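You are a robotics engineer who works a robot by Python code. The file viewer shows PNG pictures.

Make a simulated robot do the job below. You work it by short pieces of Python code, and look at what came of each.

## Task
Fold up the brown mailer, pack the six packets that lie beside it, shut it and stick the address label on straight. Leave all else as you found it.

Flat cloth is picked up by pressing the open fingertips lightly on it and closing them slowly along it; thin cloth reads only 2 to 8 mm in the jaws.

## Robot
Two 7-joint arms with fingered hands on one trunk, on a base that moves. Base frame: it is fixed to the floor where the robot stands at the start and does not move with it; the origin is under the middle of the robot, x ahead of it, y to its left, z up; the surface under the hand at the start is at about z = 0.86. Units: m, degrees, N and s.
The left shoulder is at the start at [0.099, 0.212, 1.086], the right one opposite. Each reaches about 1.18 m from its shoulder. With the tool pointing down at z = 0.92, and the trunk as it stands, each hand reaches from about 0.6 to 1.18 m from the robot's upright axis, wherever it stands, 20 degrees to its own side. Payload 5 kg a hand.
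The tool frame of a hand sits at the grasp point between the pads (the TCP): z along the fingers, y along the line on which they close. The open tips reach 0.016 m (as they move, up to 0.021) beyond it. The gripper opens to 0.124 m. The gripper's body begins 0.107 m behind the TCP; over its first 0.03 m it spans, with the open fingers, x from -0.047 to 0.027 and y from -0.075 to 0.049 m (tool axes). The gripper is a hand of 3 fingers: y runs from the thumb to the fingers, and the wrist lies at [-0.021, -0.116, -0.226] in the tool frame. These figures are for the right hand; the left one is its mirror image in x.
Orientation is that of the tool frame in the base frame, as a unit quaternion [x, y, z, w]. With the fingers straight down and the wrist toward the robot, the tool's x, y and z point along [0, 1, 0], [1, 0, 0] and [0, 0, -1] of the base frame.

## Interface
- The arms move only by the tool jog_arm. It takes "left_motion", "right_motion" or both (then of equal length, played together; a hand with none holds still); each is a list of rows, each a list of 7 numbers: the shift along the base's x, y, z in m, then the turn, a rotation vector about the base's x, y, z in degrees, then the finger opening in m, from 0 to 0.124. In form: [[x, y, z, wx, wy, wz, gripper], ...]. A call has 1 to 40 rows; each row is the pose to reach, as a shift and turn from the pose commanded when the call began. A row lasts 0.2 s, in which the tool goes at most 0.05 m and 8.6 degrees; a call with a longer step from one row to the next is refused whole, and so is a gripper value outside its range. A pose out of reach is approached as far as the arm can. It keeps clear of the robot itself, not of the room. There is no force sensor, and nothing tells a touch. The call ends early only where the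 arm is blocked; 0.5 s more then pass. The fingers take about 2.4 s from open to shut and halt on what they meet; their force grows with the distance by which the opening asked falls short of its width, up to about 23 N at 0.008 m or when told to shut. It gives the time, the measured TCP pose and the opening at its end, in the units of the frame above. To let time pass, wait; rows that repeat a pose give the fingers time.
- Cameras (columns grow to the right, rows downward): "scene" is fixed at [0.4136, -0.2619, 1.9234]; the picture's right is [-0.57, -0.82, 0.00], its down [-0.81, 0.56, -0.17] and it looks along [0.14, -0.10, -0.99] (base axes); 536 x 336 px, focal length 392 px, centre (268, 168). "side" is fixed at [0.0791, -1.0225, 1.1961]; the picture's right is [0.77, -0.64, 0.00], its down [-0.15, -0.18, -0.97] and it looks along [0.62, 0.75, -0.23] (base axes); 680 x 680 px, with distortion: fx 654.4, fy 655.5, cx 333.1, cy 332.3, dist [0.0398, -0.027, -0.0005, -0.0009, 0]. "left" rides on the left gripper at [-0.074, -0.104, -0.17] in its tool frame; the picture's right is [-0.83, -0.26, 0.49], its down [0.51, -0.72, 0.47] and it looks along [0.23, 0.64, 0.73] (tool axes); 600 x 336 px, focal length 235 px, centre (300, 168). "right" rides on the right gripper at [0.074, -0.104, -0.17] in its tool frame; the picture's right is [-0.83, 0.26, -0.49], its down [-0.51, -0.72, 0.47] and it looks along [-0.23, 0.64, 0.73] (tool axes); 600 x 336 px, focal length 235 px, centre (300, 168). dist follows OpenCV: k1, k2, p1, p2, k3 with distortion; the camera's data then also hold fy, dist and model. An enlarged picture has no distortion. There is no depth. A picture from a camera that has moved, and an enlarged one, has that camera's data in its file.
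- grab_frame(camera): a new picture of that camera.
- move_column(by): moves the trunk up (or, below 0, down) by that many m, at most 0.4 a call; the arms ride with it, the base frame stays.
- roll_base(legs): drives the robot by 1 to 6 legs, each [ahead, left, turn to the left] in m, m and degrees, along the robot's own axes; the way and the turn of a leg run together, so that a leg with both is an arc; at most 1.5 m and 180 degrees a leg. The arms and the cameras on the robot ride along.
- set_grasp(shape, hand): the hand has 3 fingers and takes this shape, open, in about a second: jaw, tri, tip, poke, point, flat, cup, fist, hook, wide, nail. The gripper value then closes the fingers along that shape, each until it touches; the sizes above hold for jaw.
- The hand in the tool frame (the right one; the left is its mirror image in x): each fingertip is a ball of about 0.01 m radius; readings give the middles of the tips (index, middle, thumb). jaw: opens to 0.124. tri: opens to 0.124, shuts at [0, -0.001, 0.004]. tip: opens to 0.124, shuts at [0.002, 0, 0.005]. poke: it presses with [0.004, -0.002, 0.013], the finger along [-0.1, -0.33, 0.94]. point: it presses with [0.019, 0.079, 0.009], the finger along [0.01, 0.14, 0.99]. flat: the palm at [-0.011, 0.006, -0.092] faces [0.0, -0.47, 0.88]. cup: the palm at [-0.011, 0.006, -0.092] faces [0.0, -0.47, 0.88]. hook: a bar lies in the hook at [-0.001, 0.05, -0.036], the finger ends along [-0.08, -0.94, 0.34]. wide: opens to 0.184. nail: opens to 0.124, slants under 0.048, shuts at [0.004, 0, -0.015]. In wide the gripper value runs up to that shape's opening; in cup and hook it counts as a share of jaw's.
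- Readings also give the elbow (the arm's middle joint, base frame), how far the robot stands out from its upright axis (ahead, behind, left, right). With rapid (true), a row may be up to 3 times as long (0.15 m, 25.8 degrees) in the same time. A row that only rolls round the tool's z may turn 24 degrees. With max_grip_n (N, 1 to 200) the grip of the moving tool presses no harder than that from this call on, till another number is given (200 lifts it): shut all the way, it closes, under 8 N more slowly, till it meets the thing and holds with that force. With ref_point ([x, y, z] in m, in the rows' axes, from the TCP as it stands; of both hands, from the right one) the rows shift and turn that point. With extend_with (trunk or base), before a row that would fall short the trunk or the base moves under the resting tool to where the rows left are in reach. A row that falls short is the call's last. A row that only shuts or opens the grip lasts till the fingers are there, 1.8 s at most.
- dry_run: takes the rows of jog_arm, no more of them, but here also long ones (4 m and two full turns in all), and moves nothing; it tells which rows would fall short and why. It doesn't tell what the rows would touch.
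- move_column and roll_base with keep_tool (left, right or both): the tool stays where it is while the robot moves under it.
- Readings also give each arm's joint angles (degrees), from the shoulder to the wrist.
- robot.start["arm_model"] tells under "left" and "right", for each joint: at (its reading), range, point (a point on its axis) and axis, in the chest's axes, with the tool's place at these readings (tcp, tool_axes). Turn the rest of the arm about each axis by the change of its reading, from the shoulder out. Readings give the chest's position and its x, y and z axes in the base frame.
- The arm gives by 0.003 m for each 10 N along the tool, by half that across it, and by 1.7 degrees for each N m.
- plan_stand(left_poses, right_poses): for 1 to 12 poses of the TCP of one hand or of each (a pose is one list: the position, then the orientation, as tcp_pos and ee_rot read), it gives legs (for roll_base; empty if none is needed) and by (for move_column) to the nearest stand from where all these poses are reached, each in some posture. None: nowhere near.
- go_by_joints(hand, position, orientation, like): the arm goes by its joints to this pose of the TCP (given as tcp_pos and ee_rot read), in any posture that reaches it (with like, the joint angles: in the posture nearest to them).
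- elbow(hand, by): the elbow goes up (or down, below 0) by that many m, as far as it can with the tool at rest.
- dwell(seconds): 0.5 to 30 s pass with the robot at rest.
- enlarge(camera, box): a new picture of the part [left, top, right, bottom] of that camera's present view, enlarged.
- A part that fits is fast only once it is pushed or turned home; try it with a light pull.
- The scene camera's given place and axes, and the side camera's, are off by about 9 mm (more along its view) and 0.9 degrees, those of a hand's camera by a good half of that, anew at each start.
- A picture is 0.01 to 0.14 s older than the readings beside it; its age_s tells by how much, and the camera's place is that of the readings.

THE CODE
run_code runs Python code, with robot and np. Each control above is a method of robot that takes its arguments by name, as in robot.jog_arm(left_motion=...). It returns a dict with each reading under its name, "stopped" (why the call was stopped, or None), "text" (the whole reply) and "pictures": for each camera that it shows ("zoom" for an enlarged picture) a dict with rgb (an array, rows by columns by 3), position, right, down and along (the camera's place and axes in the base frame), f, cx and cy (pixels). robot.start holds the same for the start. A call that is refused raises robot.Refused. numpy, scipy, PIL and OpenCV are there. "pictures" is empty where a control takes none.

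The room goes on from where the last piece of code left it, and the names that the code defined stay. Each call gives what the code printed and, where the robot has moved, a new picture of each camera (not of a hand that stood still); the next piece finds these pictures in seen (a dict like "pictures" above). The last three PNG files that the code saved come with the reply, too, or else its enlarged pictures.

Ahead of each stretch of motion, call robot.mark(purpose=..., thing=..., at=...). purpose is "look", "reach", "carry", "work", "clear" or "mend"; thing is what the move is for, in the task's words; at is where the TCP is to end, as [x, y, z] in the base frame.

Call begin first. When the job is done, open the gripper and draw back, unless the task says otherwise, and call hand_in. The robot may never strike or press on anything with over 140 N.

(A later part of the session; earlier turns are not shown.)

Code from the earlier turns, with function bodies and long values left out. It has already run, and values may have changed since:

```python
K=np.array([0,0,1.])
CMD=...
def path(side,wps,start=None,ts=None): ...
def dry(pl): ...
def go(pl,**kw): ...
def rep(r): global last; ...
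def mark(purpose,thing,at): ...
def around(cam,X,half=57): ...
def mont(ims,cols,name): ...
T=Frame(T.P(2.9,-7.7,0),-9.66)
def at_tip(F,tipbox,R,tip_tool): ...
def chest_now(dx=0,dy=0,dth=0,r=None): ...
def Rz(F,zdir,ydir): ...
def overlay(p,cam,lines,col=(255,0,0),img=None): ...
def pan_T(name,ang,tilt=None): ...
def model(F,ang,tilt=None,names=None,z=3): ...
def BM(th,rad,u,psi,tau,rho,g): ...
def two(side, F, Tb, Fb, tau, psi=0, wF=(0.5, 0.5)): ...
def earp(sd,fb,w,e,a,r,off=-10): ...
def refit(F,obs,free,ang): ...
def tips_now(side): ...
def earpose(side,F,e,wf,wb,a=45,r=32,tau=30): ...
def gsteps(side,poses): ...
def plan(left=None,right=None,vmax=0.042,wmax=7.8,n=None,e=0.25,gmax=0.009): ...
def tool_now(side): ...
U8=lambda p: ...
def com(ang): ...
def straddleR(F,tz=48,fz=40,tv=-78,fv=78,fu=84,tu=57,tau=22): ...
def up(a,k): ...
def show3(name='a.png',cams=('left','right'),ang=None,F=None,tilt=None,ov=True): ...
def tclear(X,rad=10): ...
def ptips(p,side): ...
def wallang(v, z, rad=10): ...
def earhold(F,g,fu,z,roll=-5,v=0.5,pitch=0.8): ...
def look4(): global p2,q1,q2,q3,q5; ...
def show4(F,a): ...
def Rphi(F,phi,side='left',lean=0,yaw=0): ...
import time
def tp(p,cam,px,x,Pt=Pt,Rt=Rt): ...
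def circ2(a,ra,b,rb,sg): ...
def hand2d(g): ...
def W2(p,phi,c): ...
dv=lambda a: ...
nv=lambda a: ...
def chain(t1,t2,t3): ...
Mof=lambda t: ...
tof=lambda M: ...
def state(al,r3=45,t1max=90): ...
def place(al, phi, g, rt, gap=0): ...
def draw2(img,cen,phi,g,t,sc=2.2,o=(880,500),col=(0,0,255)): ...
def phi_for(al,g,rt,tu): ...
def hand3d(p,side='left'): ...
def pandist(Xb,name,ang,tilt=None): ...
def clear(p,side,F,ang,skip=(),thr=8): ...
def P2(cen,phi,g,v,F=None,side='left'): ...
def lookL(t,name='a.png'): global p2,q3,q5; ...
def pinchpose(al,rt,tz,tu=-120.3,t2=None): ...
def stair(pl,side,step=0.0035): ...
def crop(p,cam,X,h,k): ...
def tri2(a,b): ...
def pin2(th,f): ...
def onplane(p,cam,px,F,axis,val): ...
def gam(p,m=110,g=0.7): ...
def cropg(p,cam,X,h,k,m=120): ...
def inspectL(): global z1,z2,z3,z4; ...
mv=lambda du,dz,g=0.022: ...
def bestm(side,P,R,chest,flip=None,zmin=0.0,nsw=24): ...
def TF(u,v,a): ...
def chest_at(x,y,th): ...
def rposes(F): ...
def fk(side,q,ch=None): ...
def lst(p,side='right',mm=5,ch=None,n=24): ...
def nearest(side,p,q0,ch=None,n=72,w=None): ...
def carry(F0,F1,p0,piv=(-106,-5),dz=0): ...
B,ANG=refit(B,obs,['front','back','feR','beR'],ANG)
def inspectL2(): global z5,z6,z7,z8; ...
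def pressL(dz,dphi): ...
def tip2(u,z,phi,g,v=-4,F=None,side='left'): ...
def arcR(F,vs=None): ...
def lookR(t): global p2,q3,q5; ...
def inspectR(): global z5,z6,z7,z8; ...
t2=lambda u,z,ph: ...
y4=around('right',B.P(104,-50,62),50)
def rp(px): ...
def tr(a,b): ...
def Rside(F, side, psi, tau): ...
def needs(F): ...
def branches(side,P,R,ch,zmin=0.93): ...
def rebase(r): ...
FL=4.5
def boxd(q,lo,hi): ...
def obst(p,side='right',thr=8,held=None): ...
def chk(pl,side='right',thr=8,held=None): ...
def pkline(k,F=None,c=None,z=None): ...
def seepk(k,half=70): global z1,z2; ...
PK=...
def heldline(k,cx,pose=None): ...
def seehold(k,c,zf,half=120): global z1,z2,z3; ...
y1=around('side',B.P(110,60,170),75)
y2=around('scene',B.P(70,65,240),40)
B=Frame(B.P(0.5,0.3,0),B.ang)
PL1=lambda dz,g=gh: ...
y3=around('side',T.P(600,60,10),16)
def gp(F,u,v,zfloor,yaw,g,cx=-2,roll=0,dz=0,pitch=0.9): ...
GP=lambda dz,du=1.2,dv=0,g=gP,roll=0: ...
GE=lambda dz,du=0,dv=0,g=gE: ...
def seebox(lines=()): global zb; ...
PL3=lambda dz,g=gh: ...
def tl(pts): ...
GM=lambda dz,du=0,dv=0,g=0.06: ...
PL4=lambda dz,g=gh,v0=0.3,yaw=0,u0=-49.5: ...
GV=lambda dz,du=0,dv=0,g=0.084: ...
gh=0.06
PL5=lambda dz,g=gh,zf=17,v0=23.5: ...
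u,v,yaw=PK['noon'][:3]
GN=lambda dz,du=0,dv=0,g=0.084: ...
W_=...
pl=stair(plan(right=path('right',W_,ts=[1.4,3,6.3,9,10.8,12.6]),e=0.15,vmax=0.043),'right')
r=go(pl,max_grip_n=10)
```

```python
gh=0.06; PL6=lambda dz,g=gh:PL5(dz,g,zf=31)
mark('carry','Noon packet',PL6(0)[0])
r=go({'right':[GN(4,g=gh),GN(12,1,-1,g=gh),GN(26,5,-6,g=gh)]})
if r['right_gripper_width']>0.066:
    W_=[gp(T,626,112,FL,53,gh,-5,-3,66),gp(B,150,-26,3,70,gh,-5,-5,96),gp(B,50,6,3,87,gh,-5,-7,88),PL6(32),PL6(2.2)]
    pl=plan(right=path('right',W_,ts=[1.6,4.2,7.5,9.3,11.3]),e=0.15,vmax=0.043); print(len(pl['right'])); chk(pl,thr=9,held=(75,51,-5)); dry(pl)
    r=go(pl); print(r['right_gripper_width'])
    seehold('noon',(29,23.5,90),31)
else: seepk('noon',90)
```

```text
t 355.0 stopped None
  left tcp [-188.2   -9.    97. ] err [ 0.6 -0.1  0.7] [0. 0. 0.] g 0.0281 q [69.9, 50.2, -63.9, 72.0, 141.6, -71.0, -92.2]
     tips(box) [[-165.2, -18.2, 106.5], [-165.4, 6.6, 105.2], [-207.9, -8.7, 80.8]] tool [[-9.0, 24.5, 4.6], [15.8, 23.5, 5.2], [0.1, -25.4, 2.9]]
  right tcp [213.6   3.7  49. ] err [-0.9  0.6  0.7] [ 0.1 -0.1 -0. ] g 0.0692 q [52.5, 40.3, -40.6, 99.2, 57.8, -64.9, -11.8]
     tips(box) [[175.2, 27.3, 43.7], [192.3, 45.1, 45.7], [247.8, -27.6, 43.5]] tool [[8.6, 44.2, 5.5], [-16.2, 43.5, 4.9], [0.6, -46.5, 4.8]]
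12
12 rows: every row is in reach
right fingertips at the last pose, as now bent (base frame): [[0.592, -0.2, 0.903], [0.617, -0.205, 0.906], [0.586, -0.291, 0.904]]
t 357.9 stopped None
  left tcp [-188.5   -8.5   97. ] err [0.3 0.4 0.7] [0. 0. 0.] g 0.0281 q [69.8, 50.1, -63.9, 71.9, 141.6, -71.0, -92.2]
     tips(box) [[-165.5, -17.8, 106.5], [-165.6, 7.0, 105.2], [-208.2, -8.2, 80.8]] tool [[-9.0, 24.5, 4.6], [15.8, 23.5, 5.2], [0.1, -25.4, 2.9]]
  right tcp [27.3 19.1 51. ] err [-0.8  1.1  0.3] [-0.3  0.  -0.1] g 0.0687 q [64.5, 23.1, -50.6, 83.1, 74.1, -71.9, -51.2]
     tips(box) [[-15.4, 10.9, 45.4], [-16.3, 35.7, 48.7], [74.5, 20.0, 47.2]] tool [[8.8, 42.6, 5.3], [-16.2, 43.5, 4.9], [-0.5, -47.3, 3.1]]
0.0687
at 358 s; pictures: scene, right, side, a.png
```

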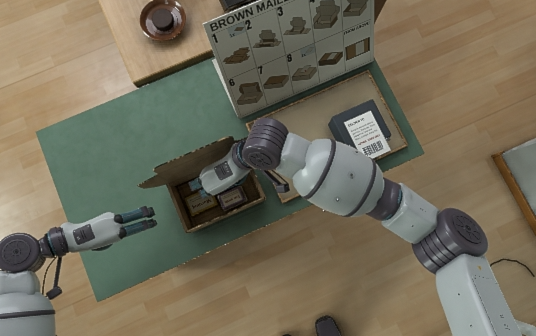

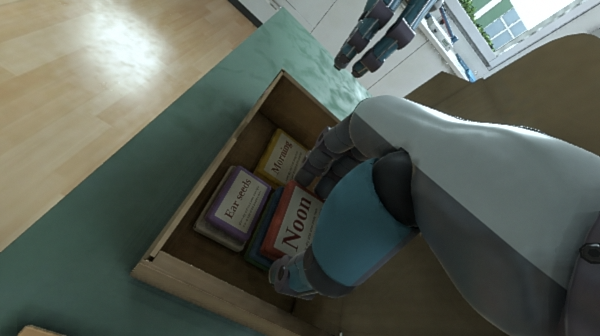

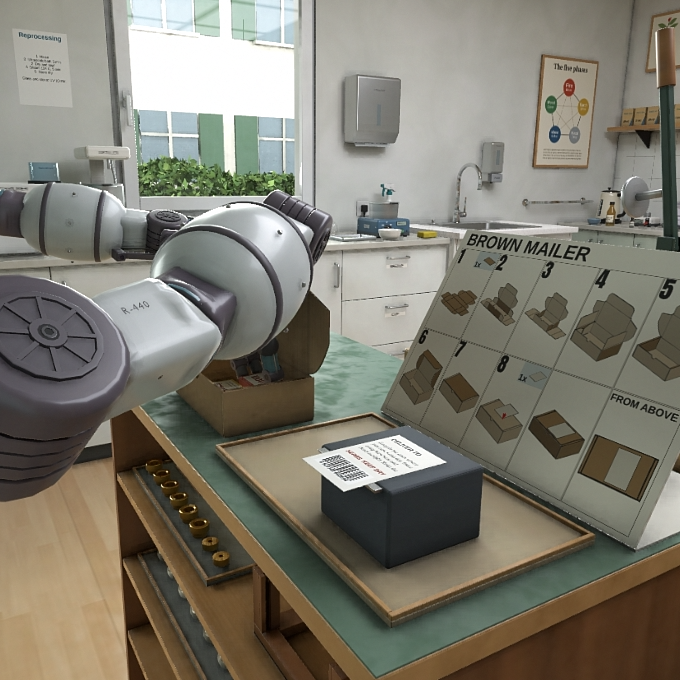

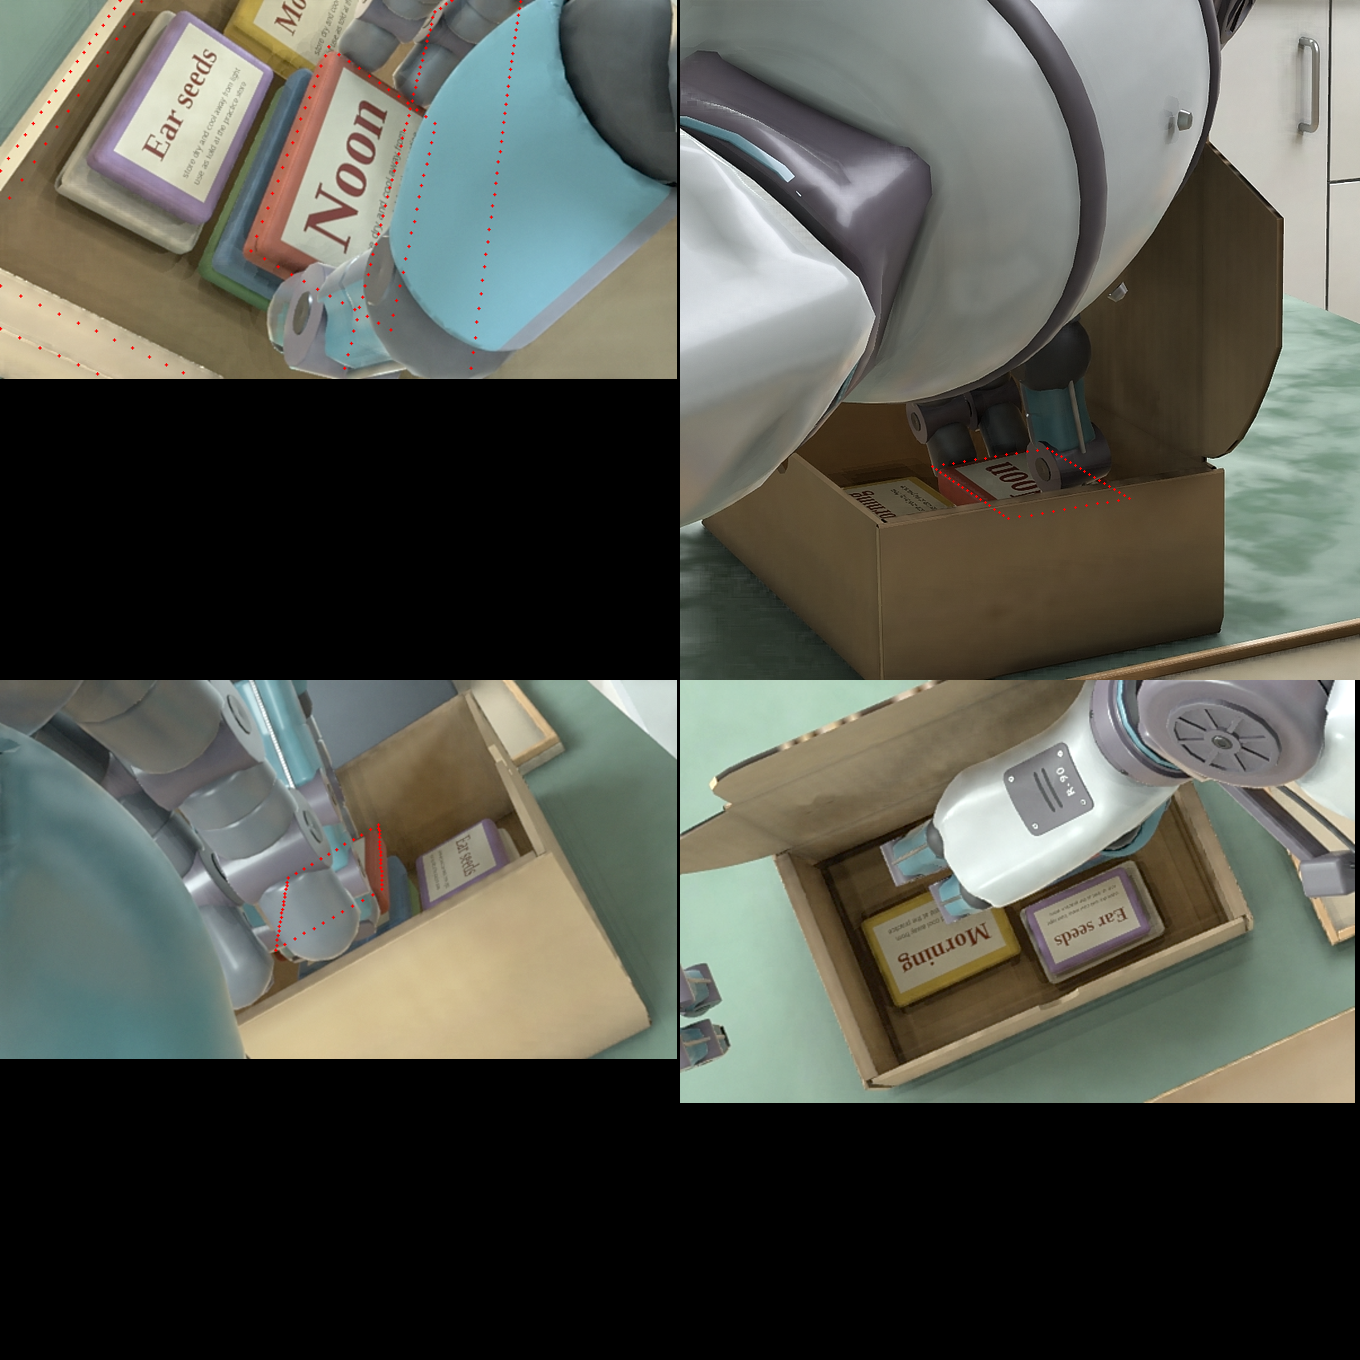

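```python
def lidax(al):
    a=np.radians(al); return np.array([0,-np.cos(a),np.sin(a)]),np.array([0,-np.sin(a),-np.cos(a)])
HV,HZ=65.0,65.2
def dustpose(side,al,th,thh,rho,g,s=90,d=35,back=0,F=None,off=0):
    # pinch centre on the dust flap (s along the lid, d from the crease); hand turned thh about the crease, leaning rho away from the lid
    F=F or B; sg=1 if side=='right' else -1; es,n=lidax(al); U_=np.array([sg,0,0.])
    ed=lambda t:np.cos(np.radians(t))*U_+np.sin(np.radians(t))*n
    o_=lambda t:np.sin(np.radians(t))*U_-np.cos(np.radians(t))*n
    X=np.array([sg*98.3,HV,HZ])+s*es+d*ed(th)+off*o_(th); z=-es*np.cos(np.radians(rho))-ed(thh)*np.sin(np.radians(rho))
    R=Rz(F,z,-o_(thh)); return (at_tip(F,X-back*z,R,(0,-0.5,4.5)),R,g)
def angs(al,th,tk=0): return dict(ANG,lid=180-al-ANG['back'],dustR=th,dustL=th,tuck=tk)
ch=chest_now()
for sd_ in ('right','left'):
    for a in ((90,0,35,25,0.026,90,31,50),(90,0,35,25,0.026,90,31,0),(90,0,20,25,0.02,90,33,0),(90,35,37,25,0),(90,65,68,25,0),(90,96,98,25,0),(65,96,98,24,0),(42,92,92,22,0),(42,90,90,22,0.02,90,35,70)):
        p=dustpose(sd_,*a); print(sd_[0],a[:4],B.inv(p[0]).round(0),branches(sd_,p[0],p[1],ch),clear(p,sd_,B,angs(a[0],a[1]),thr=5))
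```

```text
r (90, 0, 35, 25) [148.  51. 205.] 33 [98, 35, -86, 71, 128, -82, -122] z1.29 | 37 [105, 35, -98, 71, -43, 77, 54] z1.33 []
r (90, 0, 35, 25) [131.  63. 159.] 33 [94, 32, -84, 67, 125, -81, -124] z1.26 | 39 [107, 31, -107, 67, -37, 73, 48] z1.34 ['md-lid 1', 'md-dustR -0']
r (90, 0, 20, 25) [133.  64. 159.] 25 [101, 27, -97, 58, 135, -89, -141] z1.30 | 29 [106, 26, -108, 58, -37, 86, 35] z1.34 ['md-dustR 3']
r (90, 35, 37, 25) [128.  43. 159.] 36 [93, 35, -83, 73, 124, -78, -119] z1.26 | 41 [100, 35, -95, 73, -47, 73, 57] z1.30 ['md-dustR -1']
r (90, 65, 68, 25) [113.  31. 159.] 53 [90, 42, -81, 91, 108, -54, -82] z1.25 | 53 [90, 42, -81, 91, -72, 54, 98] z1.25 ['md-dustR -1']
r (90, 96, 98, 25) [ 94.  28. 159.] 41 [101, 43, -97, 102, 76, -38, -26] z1.31 | 36 [59, 28, -38, 102, -124, 74, 135] z1.05 ['md-dustR -1']
r (65, 96, 98, 24) [ 94.  -8. 135.] 27 [107, 45, -117, 117, 7, -31, 28] z1.33 | 19 [44, 33, -38, 117, -145, 54, 134] z0.99 ['md-dustR -1']
r (42, 92, 92, 22) [ 97. -30. 101.] 25 [97, 46, -119, 118, -33, -41, 38] z1.27 | 17 [97, 46, -119, 118, 147, 41, -142] z1.27 ['th-dustR -1']
r (42, 90, 90, 22) [ 98. -95. 125.] 15 [98, 50, -122, 128, -31, -45, 32] z1.28 | 14 [98, 50, -122, 128, 149, 45, -148] z1.28 []
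l (90, 0, 35, 25) [-148.   51.  205.] 28 [99, 41, -87, 69, 129, -87, -128] z1.30 | 34 [113, 39, -113, 69, -33, 79, 43] z1.38 []
l (90, 0, 35, 25) [-131.   63.  159.] 30 [96, 38, -87, 66, 128, -85, -130] z1.28 | 35 [109, 36, -112, 66, -34, 77, 41] z1.35 ['md-lid 1', 'md-dustL -0']
l (90, 0, 20, 25) [-133.   64.  159.] 21 [102, 32, -99, 57, 135, -93, -147] z1.31 | 25 [112, 29, -122, 57, -28, 87, 25] z1.37 ['md-dustL 3']
l (90, 35, 37, 25) [-128.   43.  159.] 34 [96, 41, -88, 72, 128, -81, -127] z1.28 | 38 [103, 41, -101, 72, -43, 77, 49] z1.32 ['md-dustL -1']
l (90, 65, 68, 25) [-113.   31.  159.] 53 [86, 49, -75, 90, 111, -60, -90] z1.24 | 54 [86, 49, -75, 90, -69, 60, 90] z1.24 ['md-dustL -1']
l (90, 96, 98, 25) [-94.  28. 159.] 41 [60, 40, -40, 102, 67, -68, -49] z1.09 | 40 [60, 40, -40, 102, -113, 68, 131] z1.09 ['md-dustL -1']
l (65, 96, 98, 24) [-94.  -8. 135.] 26 [32, 25, -14, 117, 45, -64, -70] z0.93 | 26 [32, 25, -14, 117, -135, 64, 110] z0.93 ['md-dustL -1']
l (42, 92, 92, 22) [-97. -30. 101.] 25 [22, 36, -22, 118, 44, -32, -82] z0.96 | 25 [22, 36, -22, 118, -136, 32, 98] z0.96 ['th-dustL -1']
l (42, 90, 90, 22) [-98. -95. 125.] 15 [16, 40, -19, 128, 40, -34, -77] z0.97 | 15 [16, 40, -19, 128, -140, 34, 103] z0.97 []
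at 358 s; pictures: none, as the robot has not moved
```

```python
r=go({'right':[PL6(2.2,0.08)]})
gD=0.028
D0=lambda sd_,back:dustpose(sd_,90,0,35,25,gD,90,32,back,off=1.5)
def Rm(side,yaw,pitch,roll): return B.R(yaw,pitch,roll) if side=='right' else B.R(-yaw,pitch,-roll)
WR=[PL6(34,0.08),(B.P(62,-2,140),Rm('right',100,0,-12),0.062),(B.P(122,14,200),Rm('right',128,0,-21),0.035),D0('right',46),D0('right',0)]
WL=[(B.P(-184,0,150),Rm('left',104,18,-8),gD),(B.P(-166,22,203),Rm('left',130,5,-20),gD),D0('left',46),D0('left',0)]
pl=plan(right=path('right',WR,ts=[1.8,4.5,8.5,11,14]),left=path('left',WL,ts=[4,8.5,11,14]),e=0.15,vmax=0.04,gmax=0.012); stair(pl,'right'); print(len(pl['right']))
for i in range(len(pl['right'])):
    c=(obst(pl['right'][i],'right',8),obst(pl['left'][i],'left',8))
    if c[0] or c[1]: print(i,B.inv(pl['right'][i][0]).round(0),round(pl['right'][i][2],3),c)
dry(pl);
```

```text
t 359.2 stopped None
  left tcp [-188.3   -8.7   96.8] err [0.5 0.2 0.5] [0. 0. 0.] g 0.0281 q [69.8, 50.1, -63.9, 71.9, 141.6, -71.0, -92.2]
     tips(box) [[-165.4, -18.0, 106.3], [-165.5, 6.8, 105.0], [-208.1, -8.4, 80.6]] tool [[-9.0, 24.5, 4.6], [15.8, 23.5, 5.2], [0.1, -25.4, 2.9]]
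  right tcp [27.4 18.9 51.3] err [-0.6  0.9  0.6] [-0.3  0.  -0.1] g 0.0811 q [64.5, 23.1, -50.7, 83.1, 74.1, -71.9, -51.2]
     tips(box) [[-22.0, 10.3, 45.6], [-21.1, 35.3, 48.8], [79.1, 21.2, 46.3]] tool [[9.3, 49.3, 5.4], [-15.9, 48.5, 5.2], [-1.8, -51.8, 4.4]]
15
12 [144.  62. 187.] 0.028 (['nail-dustR 2'], ['md-lid 7', 'nail-dustL 2'])
13 [137.  65. 170.] 0.028 (['md-lid 5', 'md-dustR -1'], ['md-lid 2', 'md-dustL -1'])
14 [132.  65. 159.] 0.028 (['md-lid 1', 'md-dustR -1'], ['md-lid 1', 'md-dustL -1'])
15 rows: every row is in reach
left fingertips at the last pose, as now bent (base frame): [[0.642, -0.101, 1.01], [0.651, -0.121, 1.02], [0.689, -0.087, 1.015]]
right fingertips at the last pose, as now bent (base frame): [[0.583, -0.325, 1.009], [0.599, -0.309, 1.02], [0.66, -0.389, 1.014]]
at 359 s; pictures: scene, right, side
```

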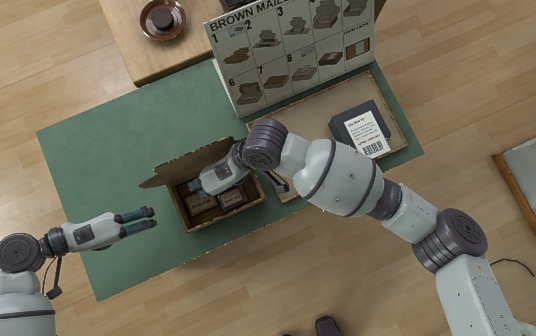

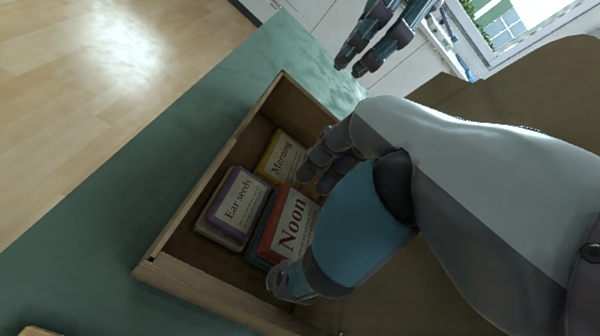

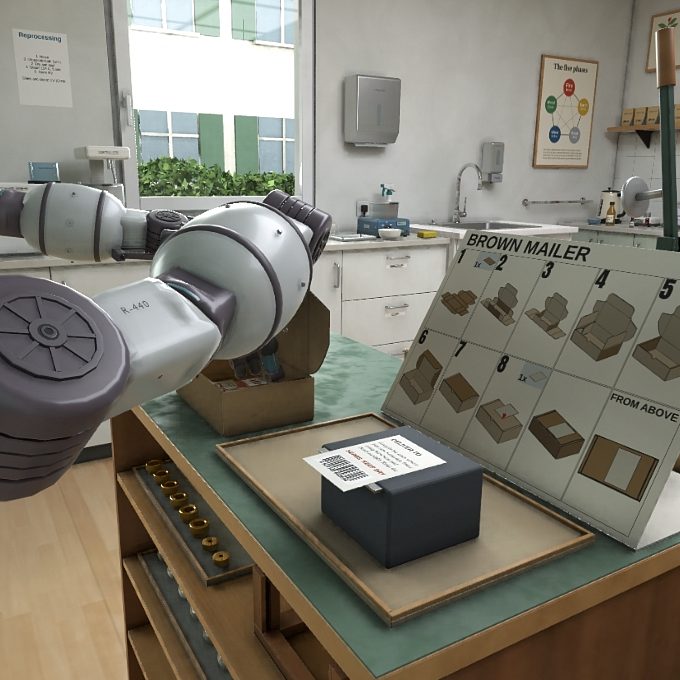

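```python
D0=lambda sd_,up_:(lambda p:(p[0]+K*up_/1000+B.U*(1 if sd_=='right' else -1)*up_*0.2/1000,p[1],p[2]))(dustpose(sd_,90,0,35,25,gD,90,32,0,off=-3))
WR=[PL6(34,0.08),(B.P(62,-2,140),Rm('right',100,0,-12),0.062),(B.P(122,18,204),Rm('right',128,0,-21),0.035),D0('right',46),D0('right',0)]
WL=[(B.P(-184,0,150),Rm('left',104,18,-8),gD),(B.P(-164,26,205),Rm('left',130,5,-20),gD),D0('left',46),D0('left',0)]
pl=plan(right=path('right',WR,ts=[1.8,4.5,8.5,11,14]),left=path('left',WL,ts=[4,8.5,11,14]),e=0.15,vmax=0.04,gmax=0.012); stair(pl,'right'); print(len(pl['right']))
for i in range(len(pl['right'])):
    c=(obst(pl['right'][i],'right',8),obst(pl['left'][i],'left',8))
    if c[0] or c[1]: print(i,B.inv(pl['right'][i][0]).round(0),round(pl['right'][i][2],3),c)
dry(pl); mark('reach','dust flaps of the mailer',pl['right'][-1][0]); r=go(pl); time.sleep(0.4); print(T.inv(r['right_elbow']),T.inv(r['left_elbow']))
def lookD(al,th,tk=0,F=None):
    global y1,y2,y3,y4
    F=F or B; a=angs(al,th,tk); nm=['lid','dustR','dustL','tuck','topR','topL','front']; es,n=lidax(al); c=np.array([0,HV,HZ])+80*es+25*n
    y1=around('right',F.P(c+[100,0,0]),130); y2=around('left',F.P(c-[100,0,0]),130); y3=around('scene',F.P(0,20,100),95); y4=around('side',F.P(30,20,110),120)
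    mont([up(overlay(y2,'left',model(F,a,names=nm),img=gam(y2,170)),1.13),up(overlay(y1,'right',model(F,a,names=nm),img=gam(y1,170)),1.13),up(overlay(y3,'scene',model(F,a,names=nm),img=gam(y3,170)),1.26),overlay(y4,'side',model(F,a,names=nm))],2,'a.png')
lookD(90,0)
```

```text
15
12 [139.  60. 189.] 0.028 (['nail-dustR 4'], ['md-lid 6', 'nail-dustL 4'])
13 [135.  60. 171.] 0.028 (['md-lid 7', 'md-dustR 3'], ['md-lid 5', 'md-dustL 3'])
14 [132.  60. 159.] 0.028 (['md-lid 5', 'md-dustR 3'], ['md-lid 5', 'md-dustL 3'])
15 rows: every row is in reach
left fingertips at the last pose, as now bent (base frame): [[0.637, -0.101, 1.01], [0.647, -0.12, 1.02], [0.685, -0.086, 1.015]]
right fingertips at the last pose, as now bent (base frame): [[0.579, -0.324, 1.009], [0.595, -0.308, 1.02], [0.656, -0.389, 1.014]]
t 362.7 stopped None
  left tcp [-130.8   60.   159.3] err [ 0.7 -0.5  0. ] [ 0.   0.  -0.1] g 0.0281 q [86.7, 36.9, -69.3, 66.3, 116.4, -91.3, -125.9]
     tips(box) [[-121.9, 36.3, 151.3], [-103.8, 50.1, 161.3], [-144.3, 81.6, 156.7]] tool [[-9.0, 24.5, 4.6], [15.8, 23.5, 5.2], [0.1, -25.4, 2.9]]
  right tcp [129.5  60.9 161. ] err [-2.1  0.4  1.7] [ 0.  -0.1 -0.3] g 0.0285 q [75.9, 25.0, -46.7, 68.0, 97.3, -98.6, -116.2]
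     tips(box) [[119.9, 37.8, 152.6], [102.2, 50.8, 164.3], [142.3, 82.0, 157.1]] tool [[8.6, 24.4, 5.2], [-16.3, 24.0, 3.9], [0.1, -24.6, 4.3]]
[ 835.9163 -154.8412  286.    ] [ -26.6416 -168.9799  363.5   ]
at 363 s; pictures: scene, right, left, side, a.png
```

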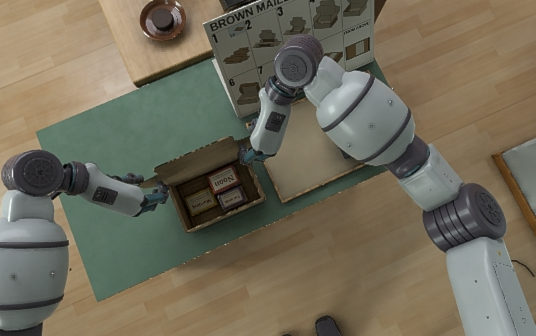

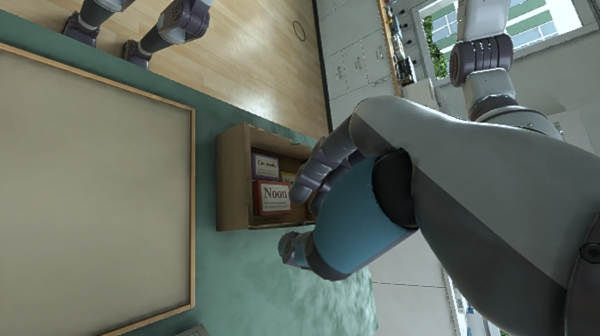

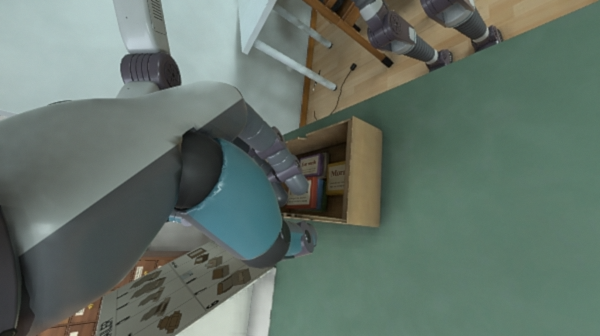

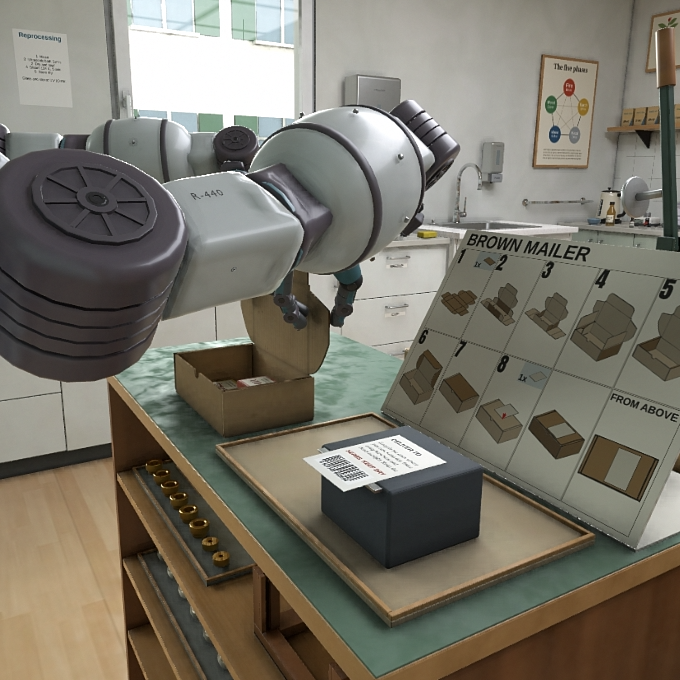

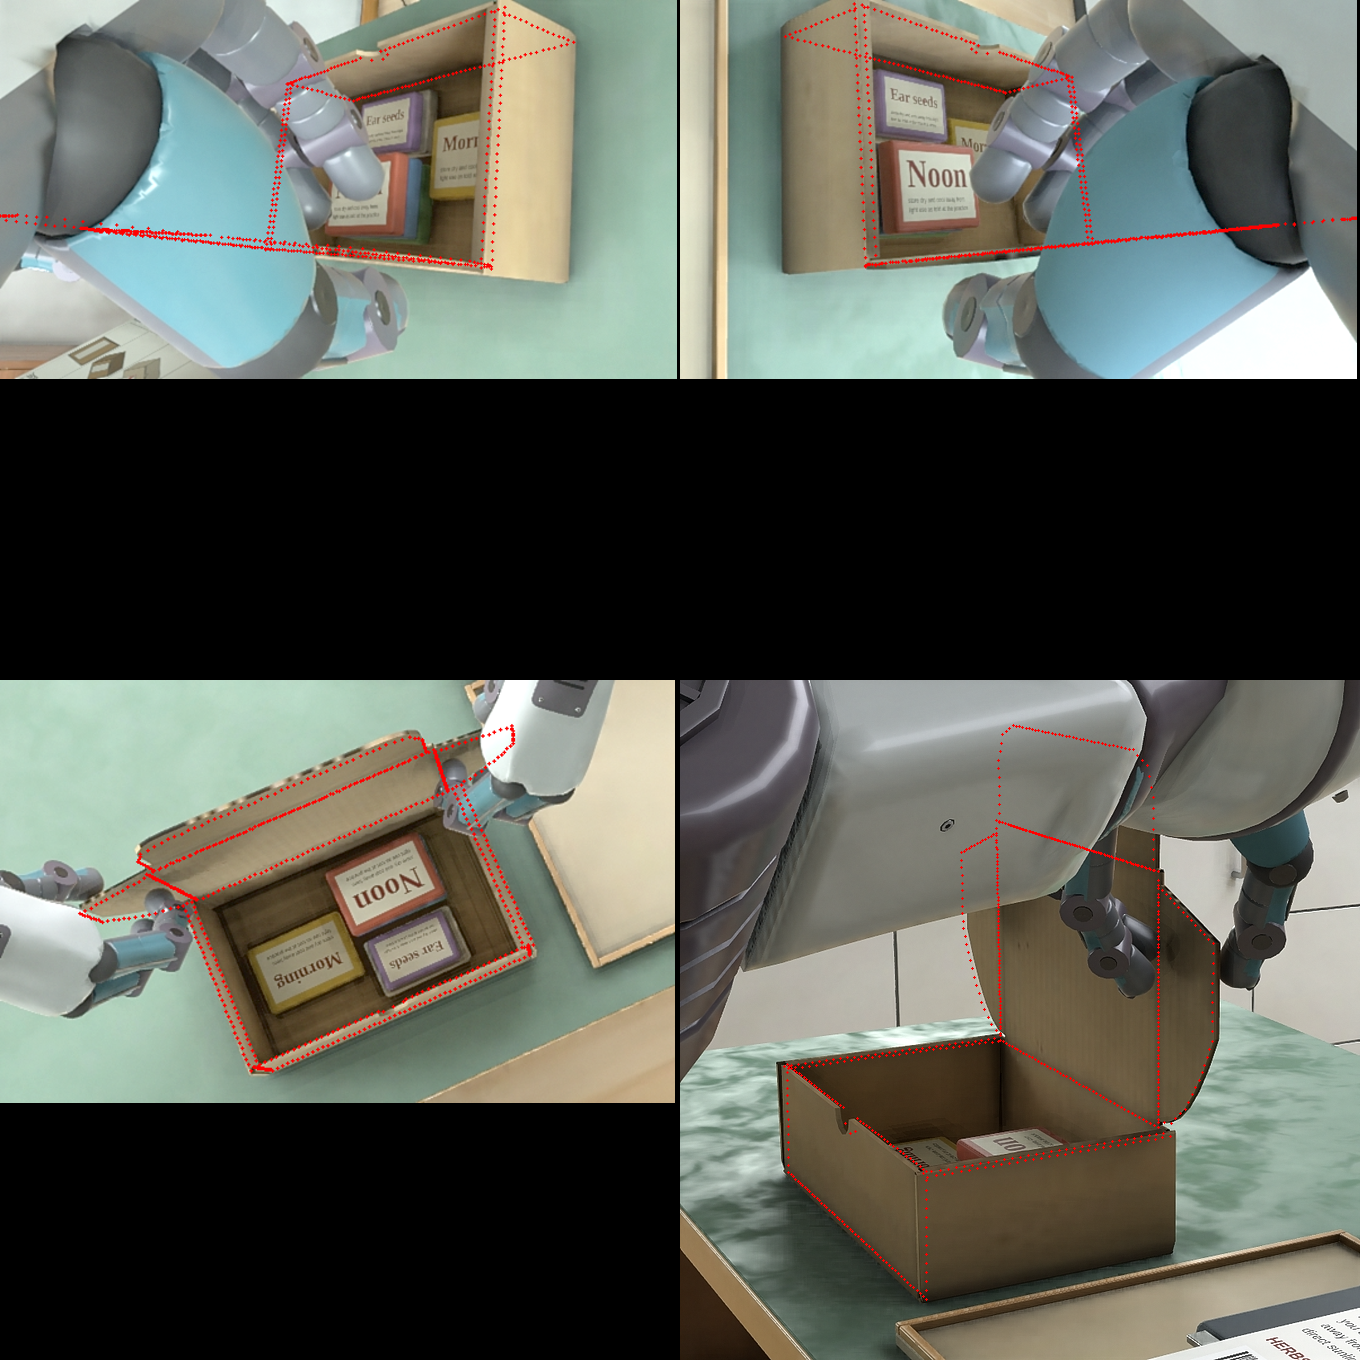

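```python
seq=[(0,35,0.017,-4),(5,35,0.013,-3.6),(12,36,0.009,-3),(20,37,0.005,-2),(28,38,0.0,-1),(35,40,0.0,-0.5),(41,44,0.0,0),(46,48,0.0,0)]
pl={s:[dustpose(s,90,th,thh,25,g,90,33+min(th,30)/15,0,off=off) for th,thh,g,off in seq] for s in ('left','right')}
dry(pl); mark('work','dust flaps of the mailer',dustpose('right',90,96,97,25,0)[0]); r=go(pl,max_grip_n=18); time.sleep(1.0); tool_now('left'); tool_now('right'); lookD(90,46)
```

```text
8 rows: every row is in reach
left fingertips at the last pose, as now bent (base frame): [[0.615, -0.11, 1.01], [0.629, -0.127, 1.02], [0.658, -0.086, 1.015]]
right fingertips at the last pose, as now bent (base frame): [[0.579, -0.326, 1.009], [0.598, -0.314, 1.021], [0.612, -0.363, 1.014]]
t 364.8 stopped None
  left tcp [-123.2   37.2  160.8] err [ 0.3 -0.8  1.5] [-0.  -0.1  0. ] g 0.0104 q [83.9, 43.0, -68.7, 78.6, 115.1, -78.9, -111.3]
     tips(box) [[-124.6, 29.3, 156.1], [-103.6, 40.5, 163.2], [-132.8, 45.5, 158.2]] tool [[-8.2, 4.2, 1.4], [15.1, 12.4, 4.4], [-1.4, -12.7, 2.2]]
  right tcp [122.7  39.1 160.5] err [-0.8  1.1  1.2] [ 0. -0. -0.] g 0.0101 q [70.6, 28.9, -44.4, 79.8, 94.4, -89.5, -101.2]
     tips(box) [[123.6, 32.6, 154.8], [99.1, 40.3, 164.1], [132.7, 49.4, 158.1]] tool [[7.4, 3.7, 2.8], [-16.6, 16.7, 3.8], [0.2, -14.3, 2.6]]
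[[-7.0, 5.0, 2.0], [16.0, 13.0, 4.0], [-1.0, -12.0, 2.0]] 0.0 [[-124.0, 31.0, 155.0], [-103.0, 41.0, 163.0], [-133.0, 47.0, 158.0]]
[[9.0, 3.0, 3.0], [-15.0, 16.0, 4.0], [-0.0, -13.0, 2.0]] 0.0 [[126.0, 31.0, 153.0], [101.0, 39.0, 162.0], [132.0, 47.0, 158.0]]
at 365 s; pictures: scene, right, left, side, a.png
```

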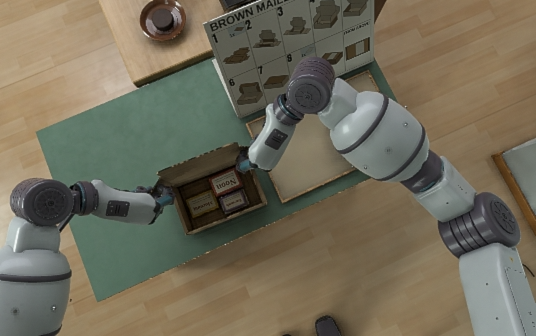

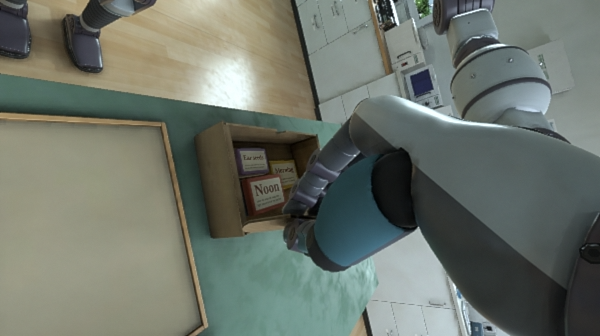

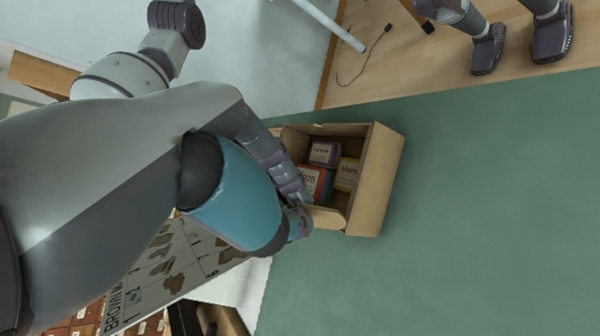

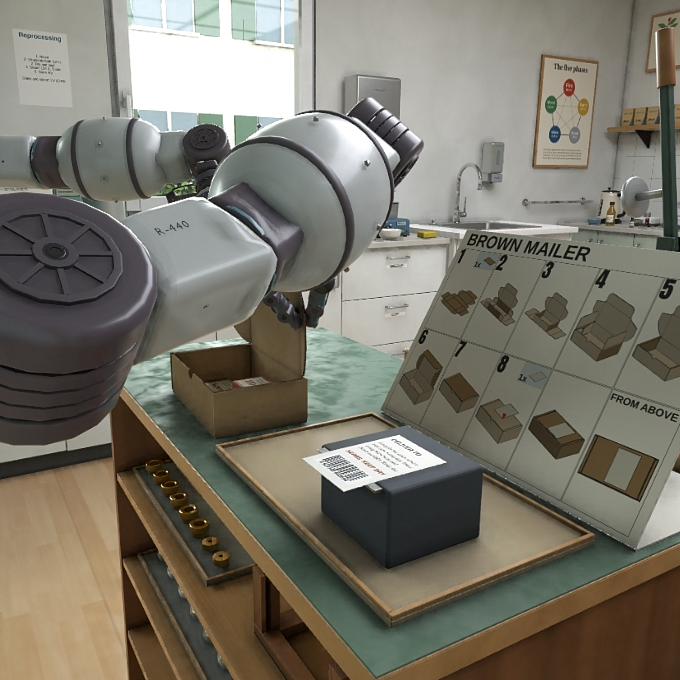

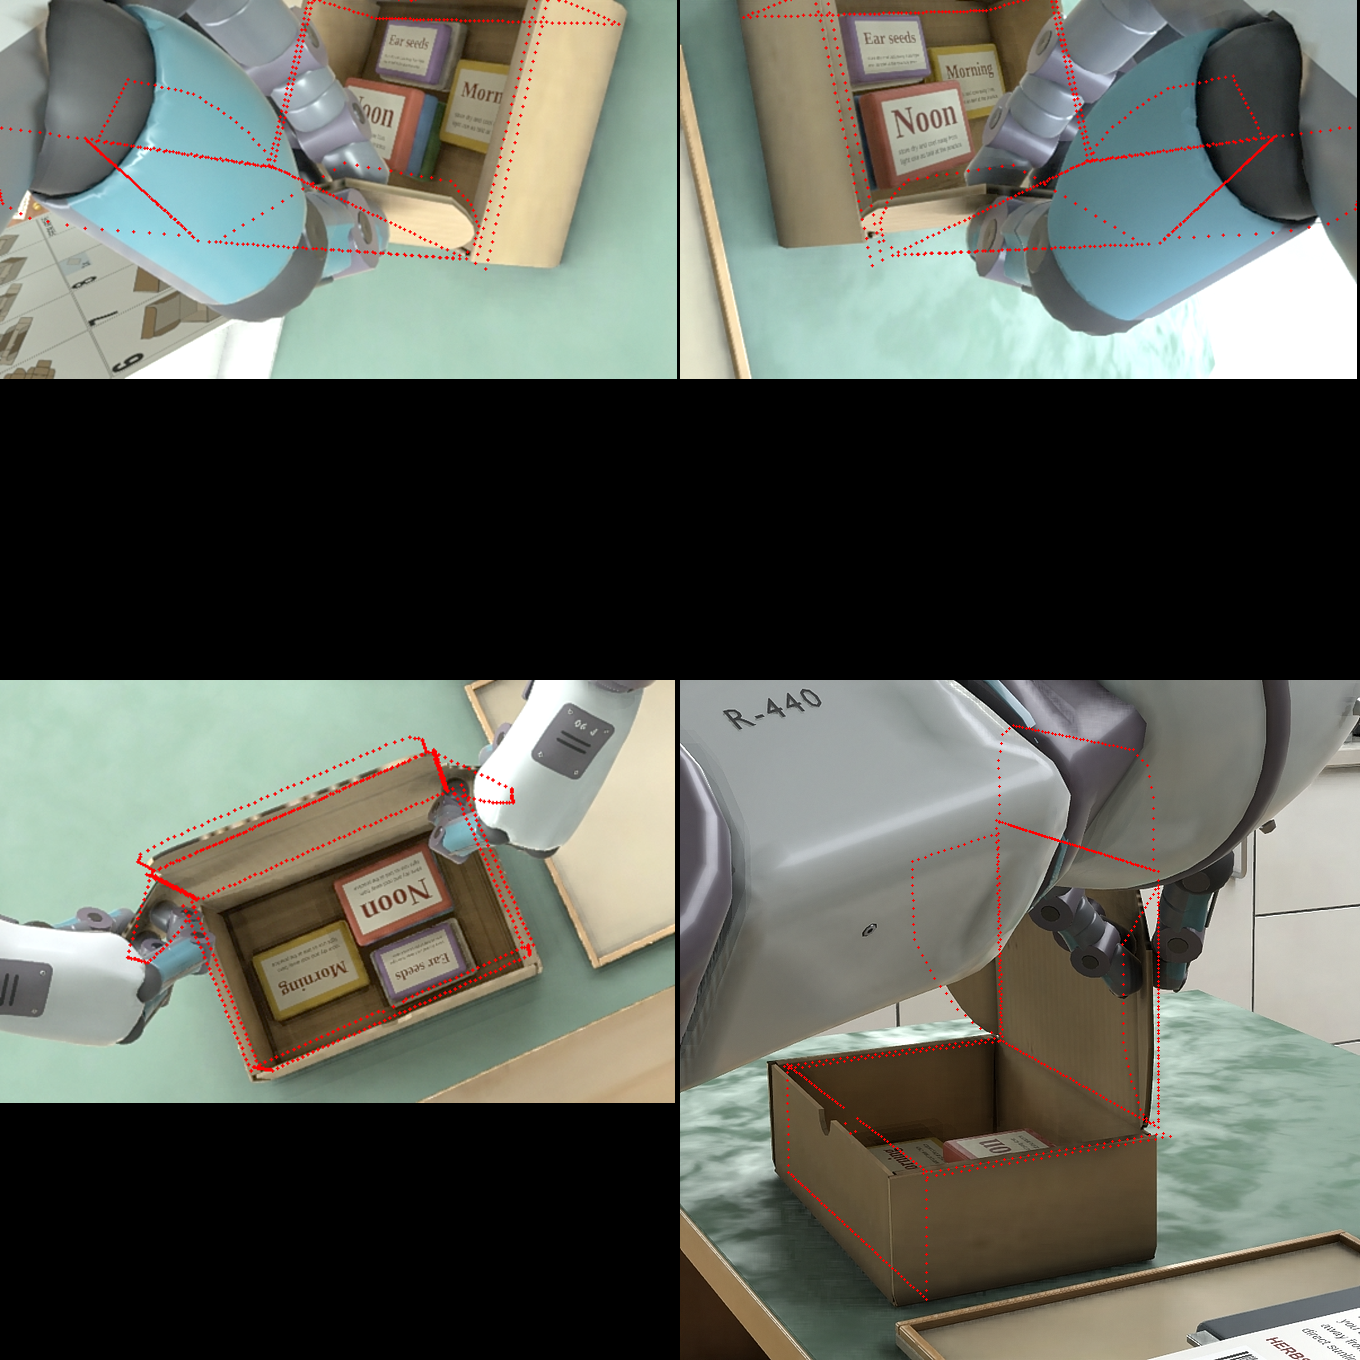

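```python
zs=[around('scene',B.P(u_,v_,z_),h) for u_,v_,z_,h in ((-107,-70,64,16),(107,-76,64,16),(-115,52,185,22),(115,45,185,22))]
mont([up(gam(z,170),1.25) for z in zs],2,'a.png')
w1=around('right',B.P(115,48,115),60); w2=around('left',B.P(-115,52,115),60); w3=around('side',B.P(110,50,110),50)
mont([up(gam(w2,170),1.13),up(gam(w1,170),1.13),gam(w3,150)],2,'b.png')
```

```text
at 365 s; pictures: a.png, b.png
```

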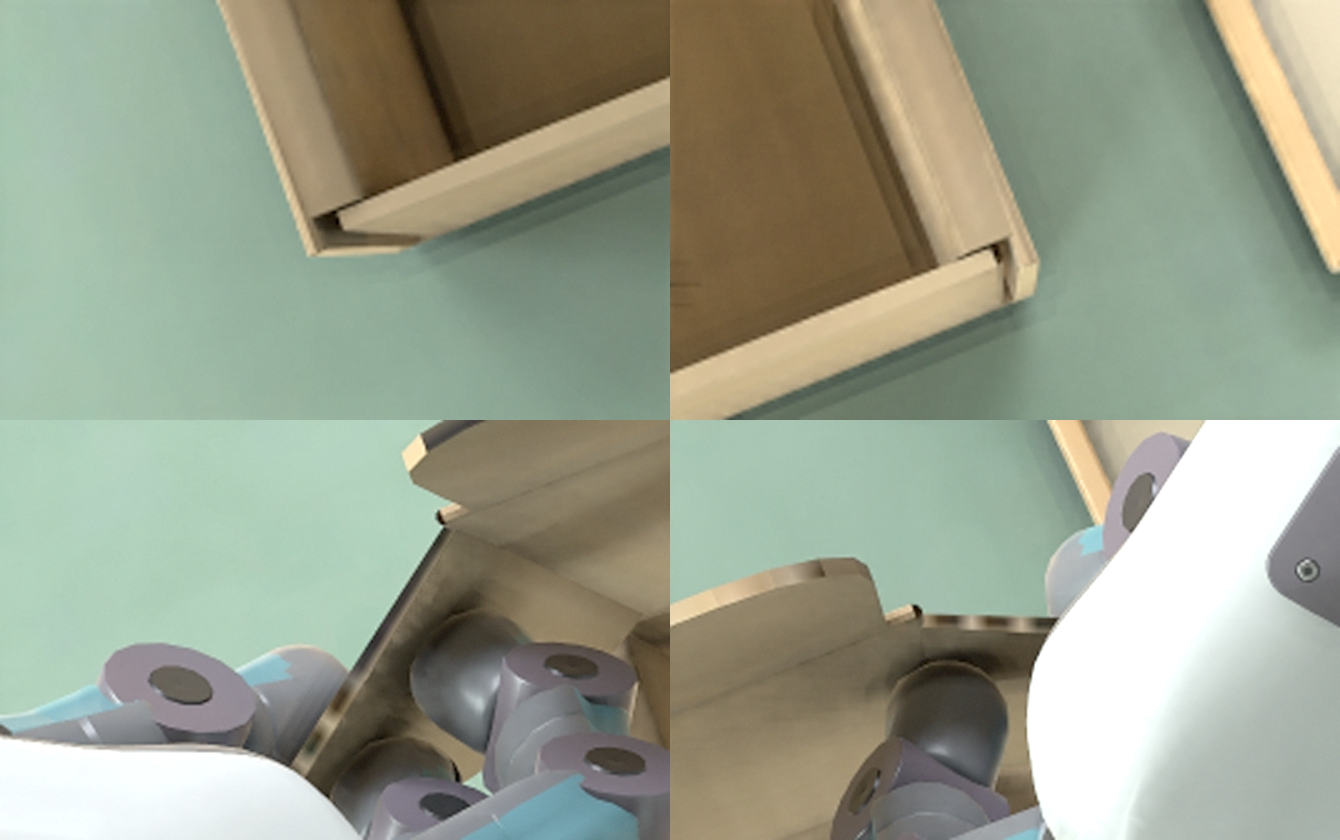

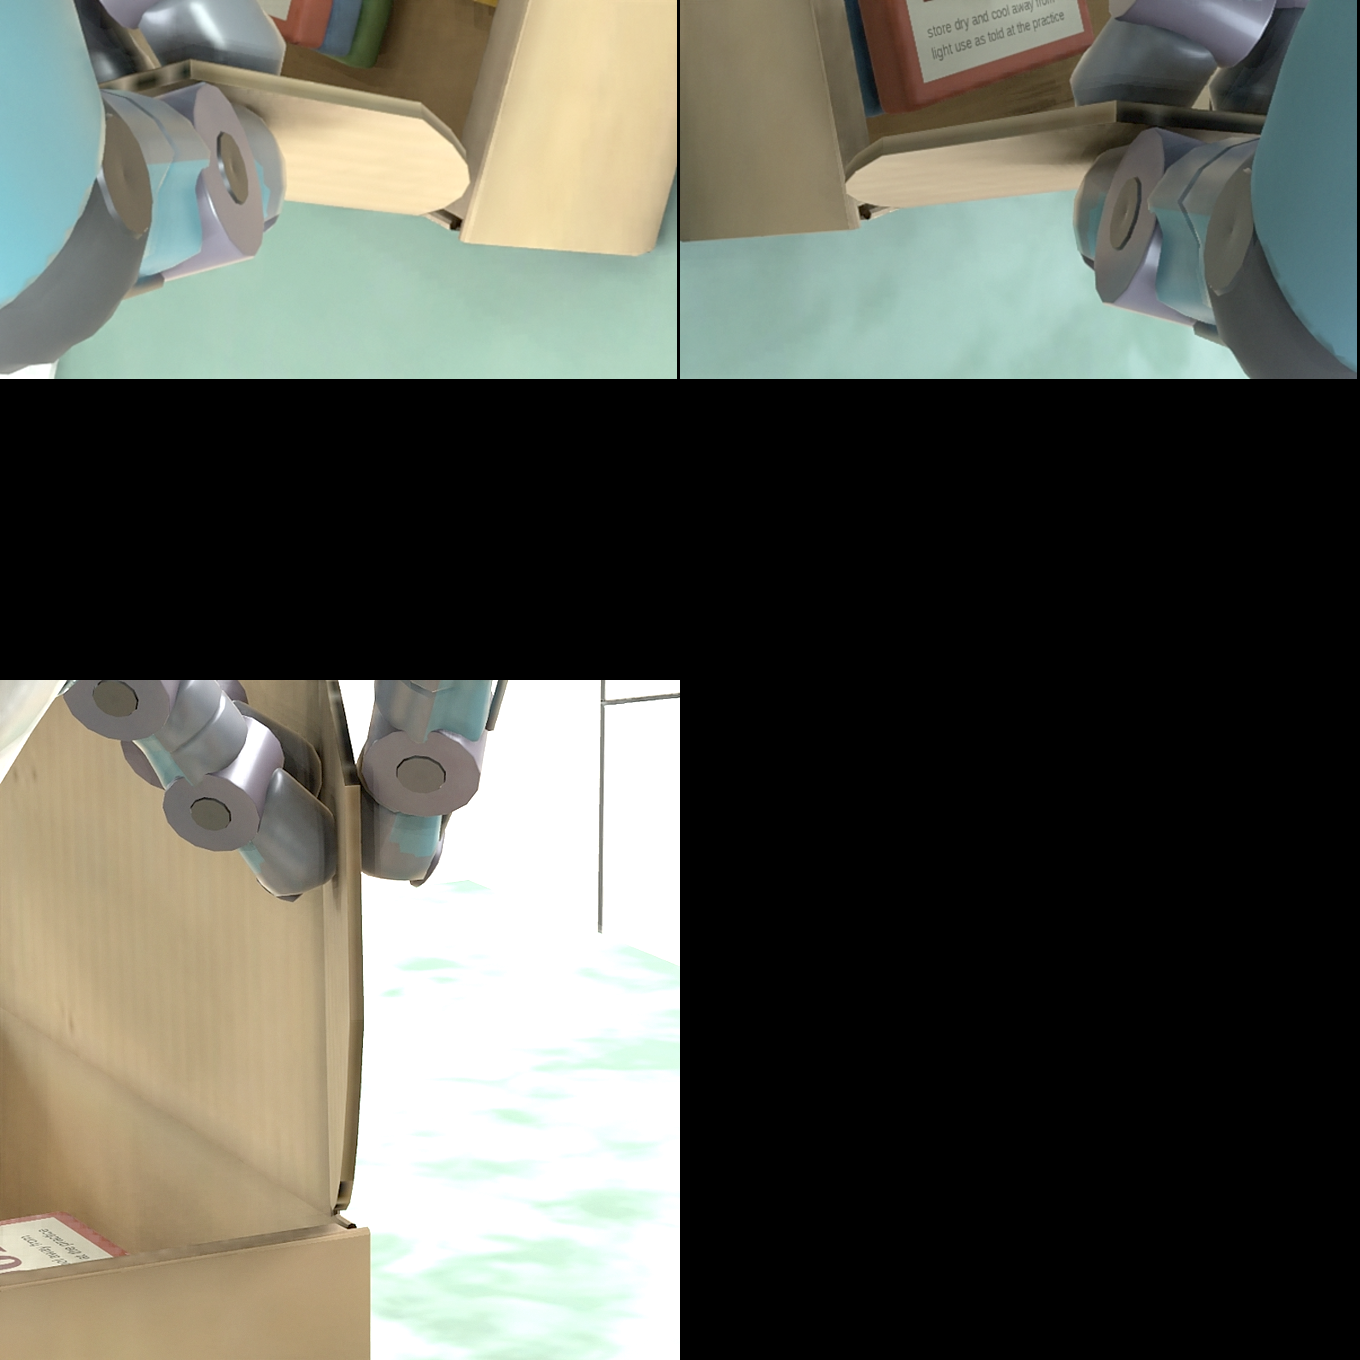

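```python
k=1.25
obs=[('scene',zs[0],'outL',(-172.8,-68.3),0,(311/k,254/k)),('scene',zs[1],'outR',(172.8,-68.3),0,((1036-670)/k,262/k)),
 ('scene',zs[2],'lid',(-98.3,261.5),1.5,(441/k,(518-420)/k)),('scene',zs[3],'lid',(98.3,261.5),1.5,((917-670)/k,(610-420)/k)),
 ('scene',zs[2],'dustL',(-152.2,235.5),1.5,(297/k,(775-420)/k)),
 ('left',w2,'dustL',(-152.2,235.5),1.5,(191/1.13,67/1.13)),('left',w2,'dustL',(-152.2,188.5),1.5,(419/1.13,108/1.13)),('left',w2,'outL',(-172.8,68.3),0,(462/1.13,241/1.13)),
 ('right',w1,'dustR',(152.2,235.5),1.5,((1115-680)/1.13,109/1.13)),('right',w1,'dustR',(152.2,188.5),1.5,((884-680)/1.13,144/1.13)),('right',w1,'outR',(172.8,68.3),0,((859-680)/1.13,228/1.13)),
 ('side',w3,'dustR',(152.2,235.5),1.5,(353,785-680)),('side',w3,'dustR',(152.2,188.5),1.5,(357,1020-680))]
obs=[o for i,o in enumerate(obs) if i!=4]
Bn,An=refit(B,obs,['lid','dustL','dustR'],angs(90,30))
def flapco(X,side,F,a):
    R,t=pan_T('dustR' if side=='right' else 'dustL',a); q=(F.inv(X)-t)@R; return np.c_[q[:,1]-130.7,np.abs(q[:,0])-98.3,q[:,2]-1.5].round(1)
for s in ('left','right'): print(s,flapco(tips_now(s),s,Bn,An).tolist())
```

```text
{'lid': -1.9, 'dustL': 35.8, 'dustR': 21.5} tilt [ 1.7 -9.6  0.   0.  -0.  -2.6] res [-0.1  0.7  1.   1.  -0.4 -0.7  0.1 -0.2  0.6  0.4  1.5 -0.7  3.6  1.8 -0.3  1.4 -1.3  0.3 -3.5  2.  -0.5  0.4 -1.3  0.8]
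at T [400.6 121.9   0. ] -2.65
left [[89.5, 41.3, 7.7], [97.5, 18.4, 10.1], [92.5, 40.0, -10.3]]
right [[87.5, 29.0, 9.0], [96.5, 3.3, 11.9], [92.5, 28.2, -8.4]]
at 365 s; pictures: scene, side
```

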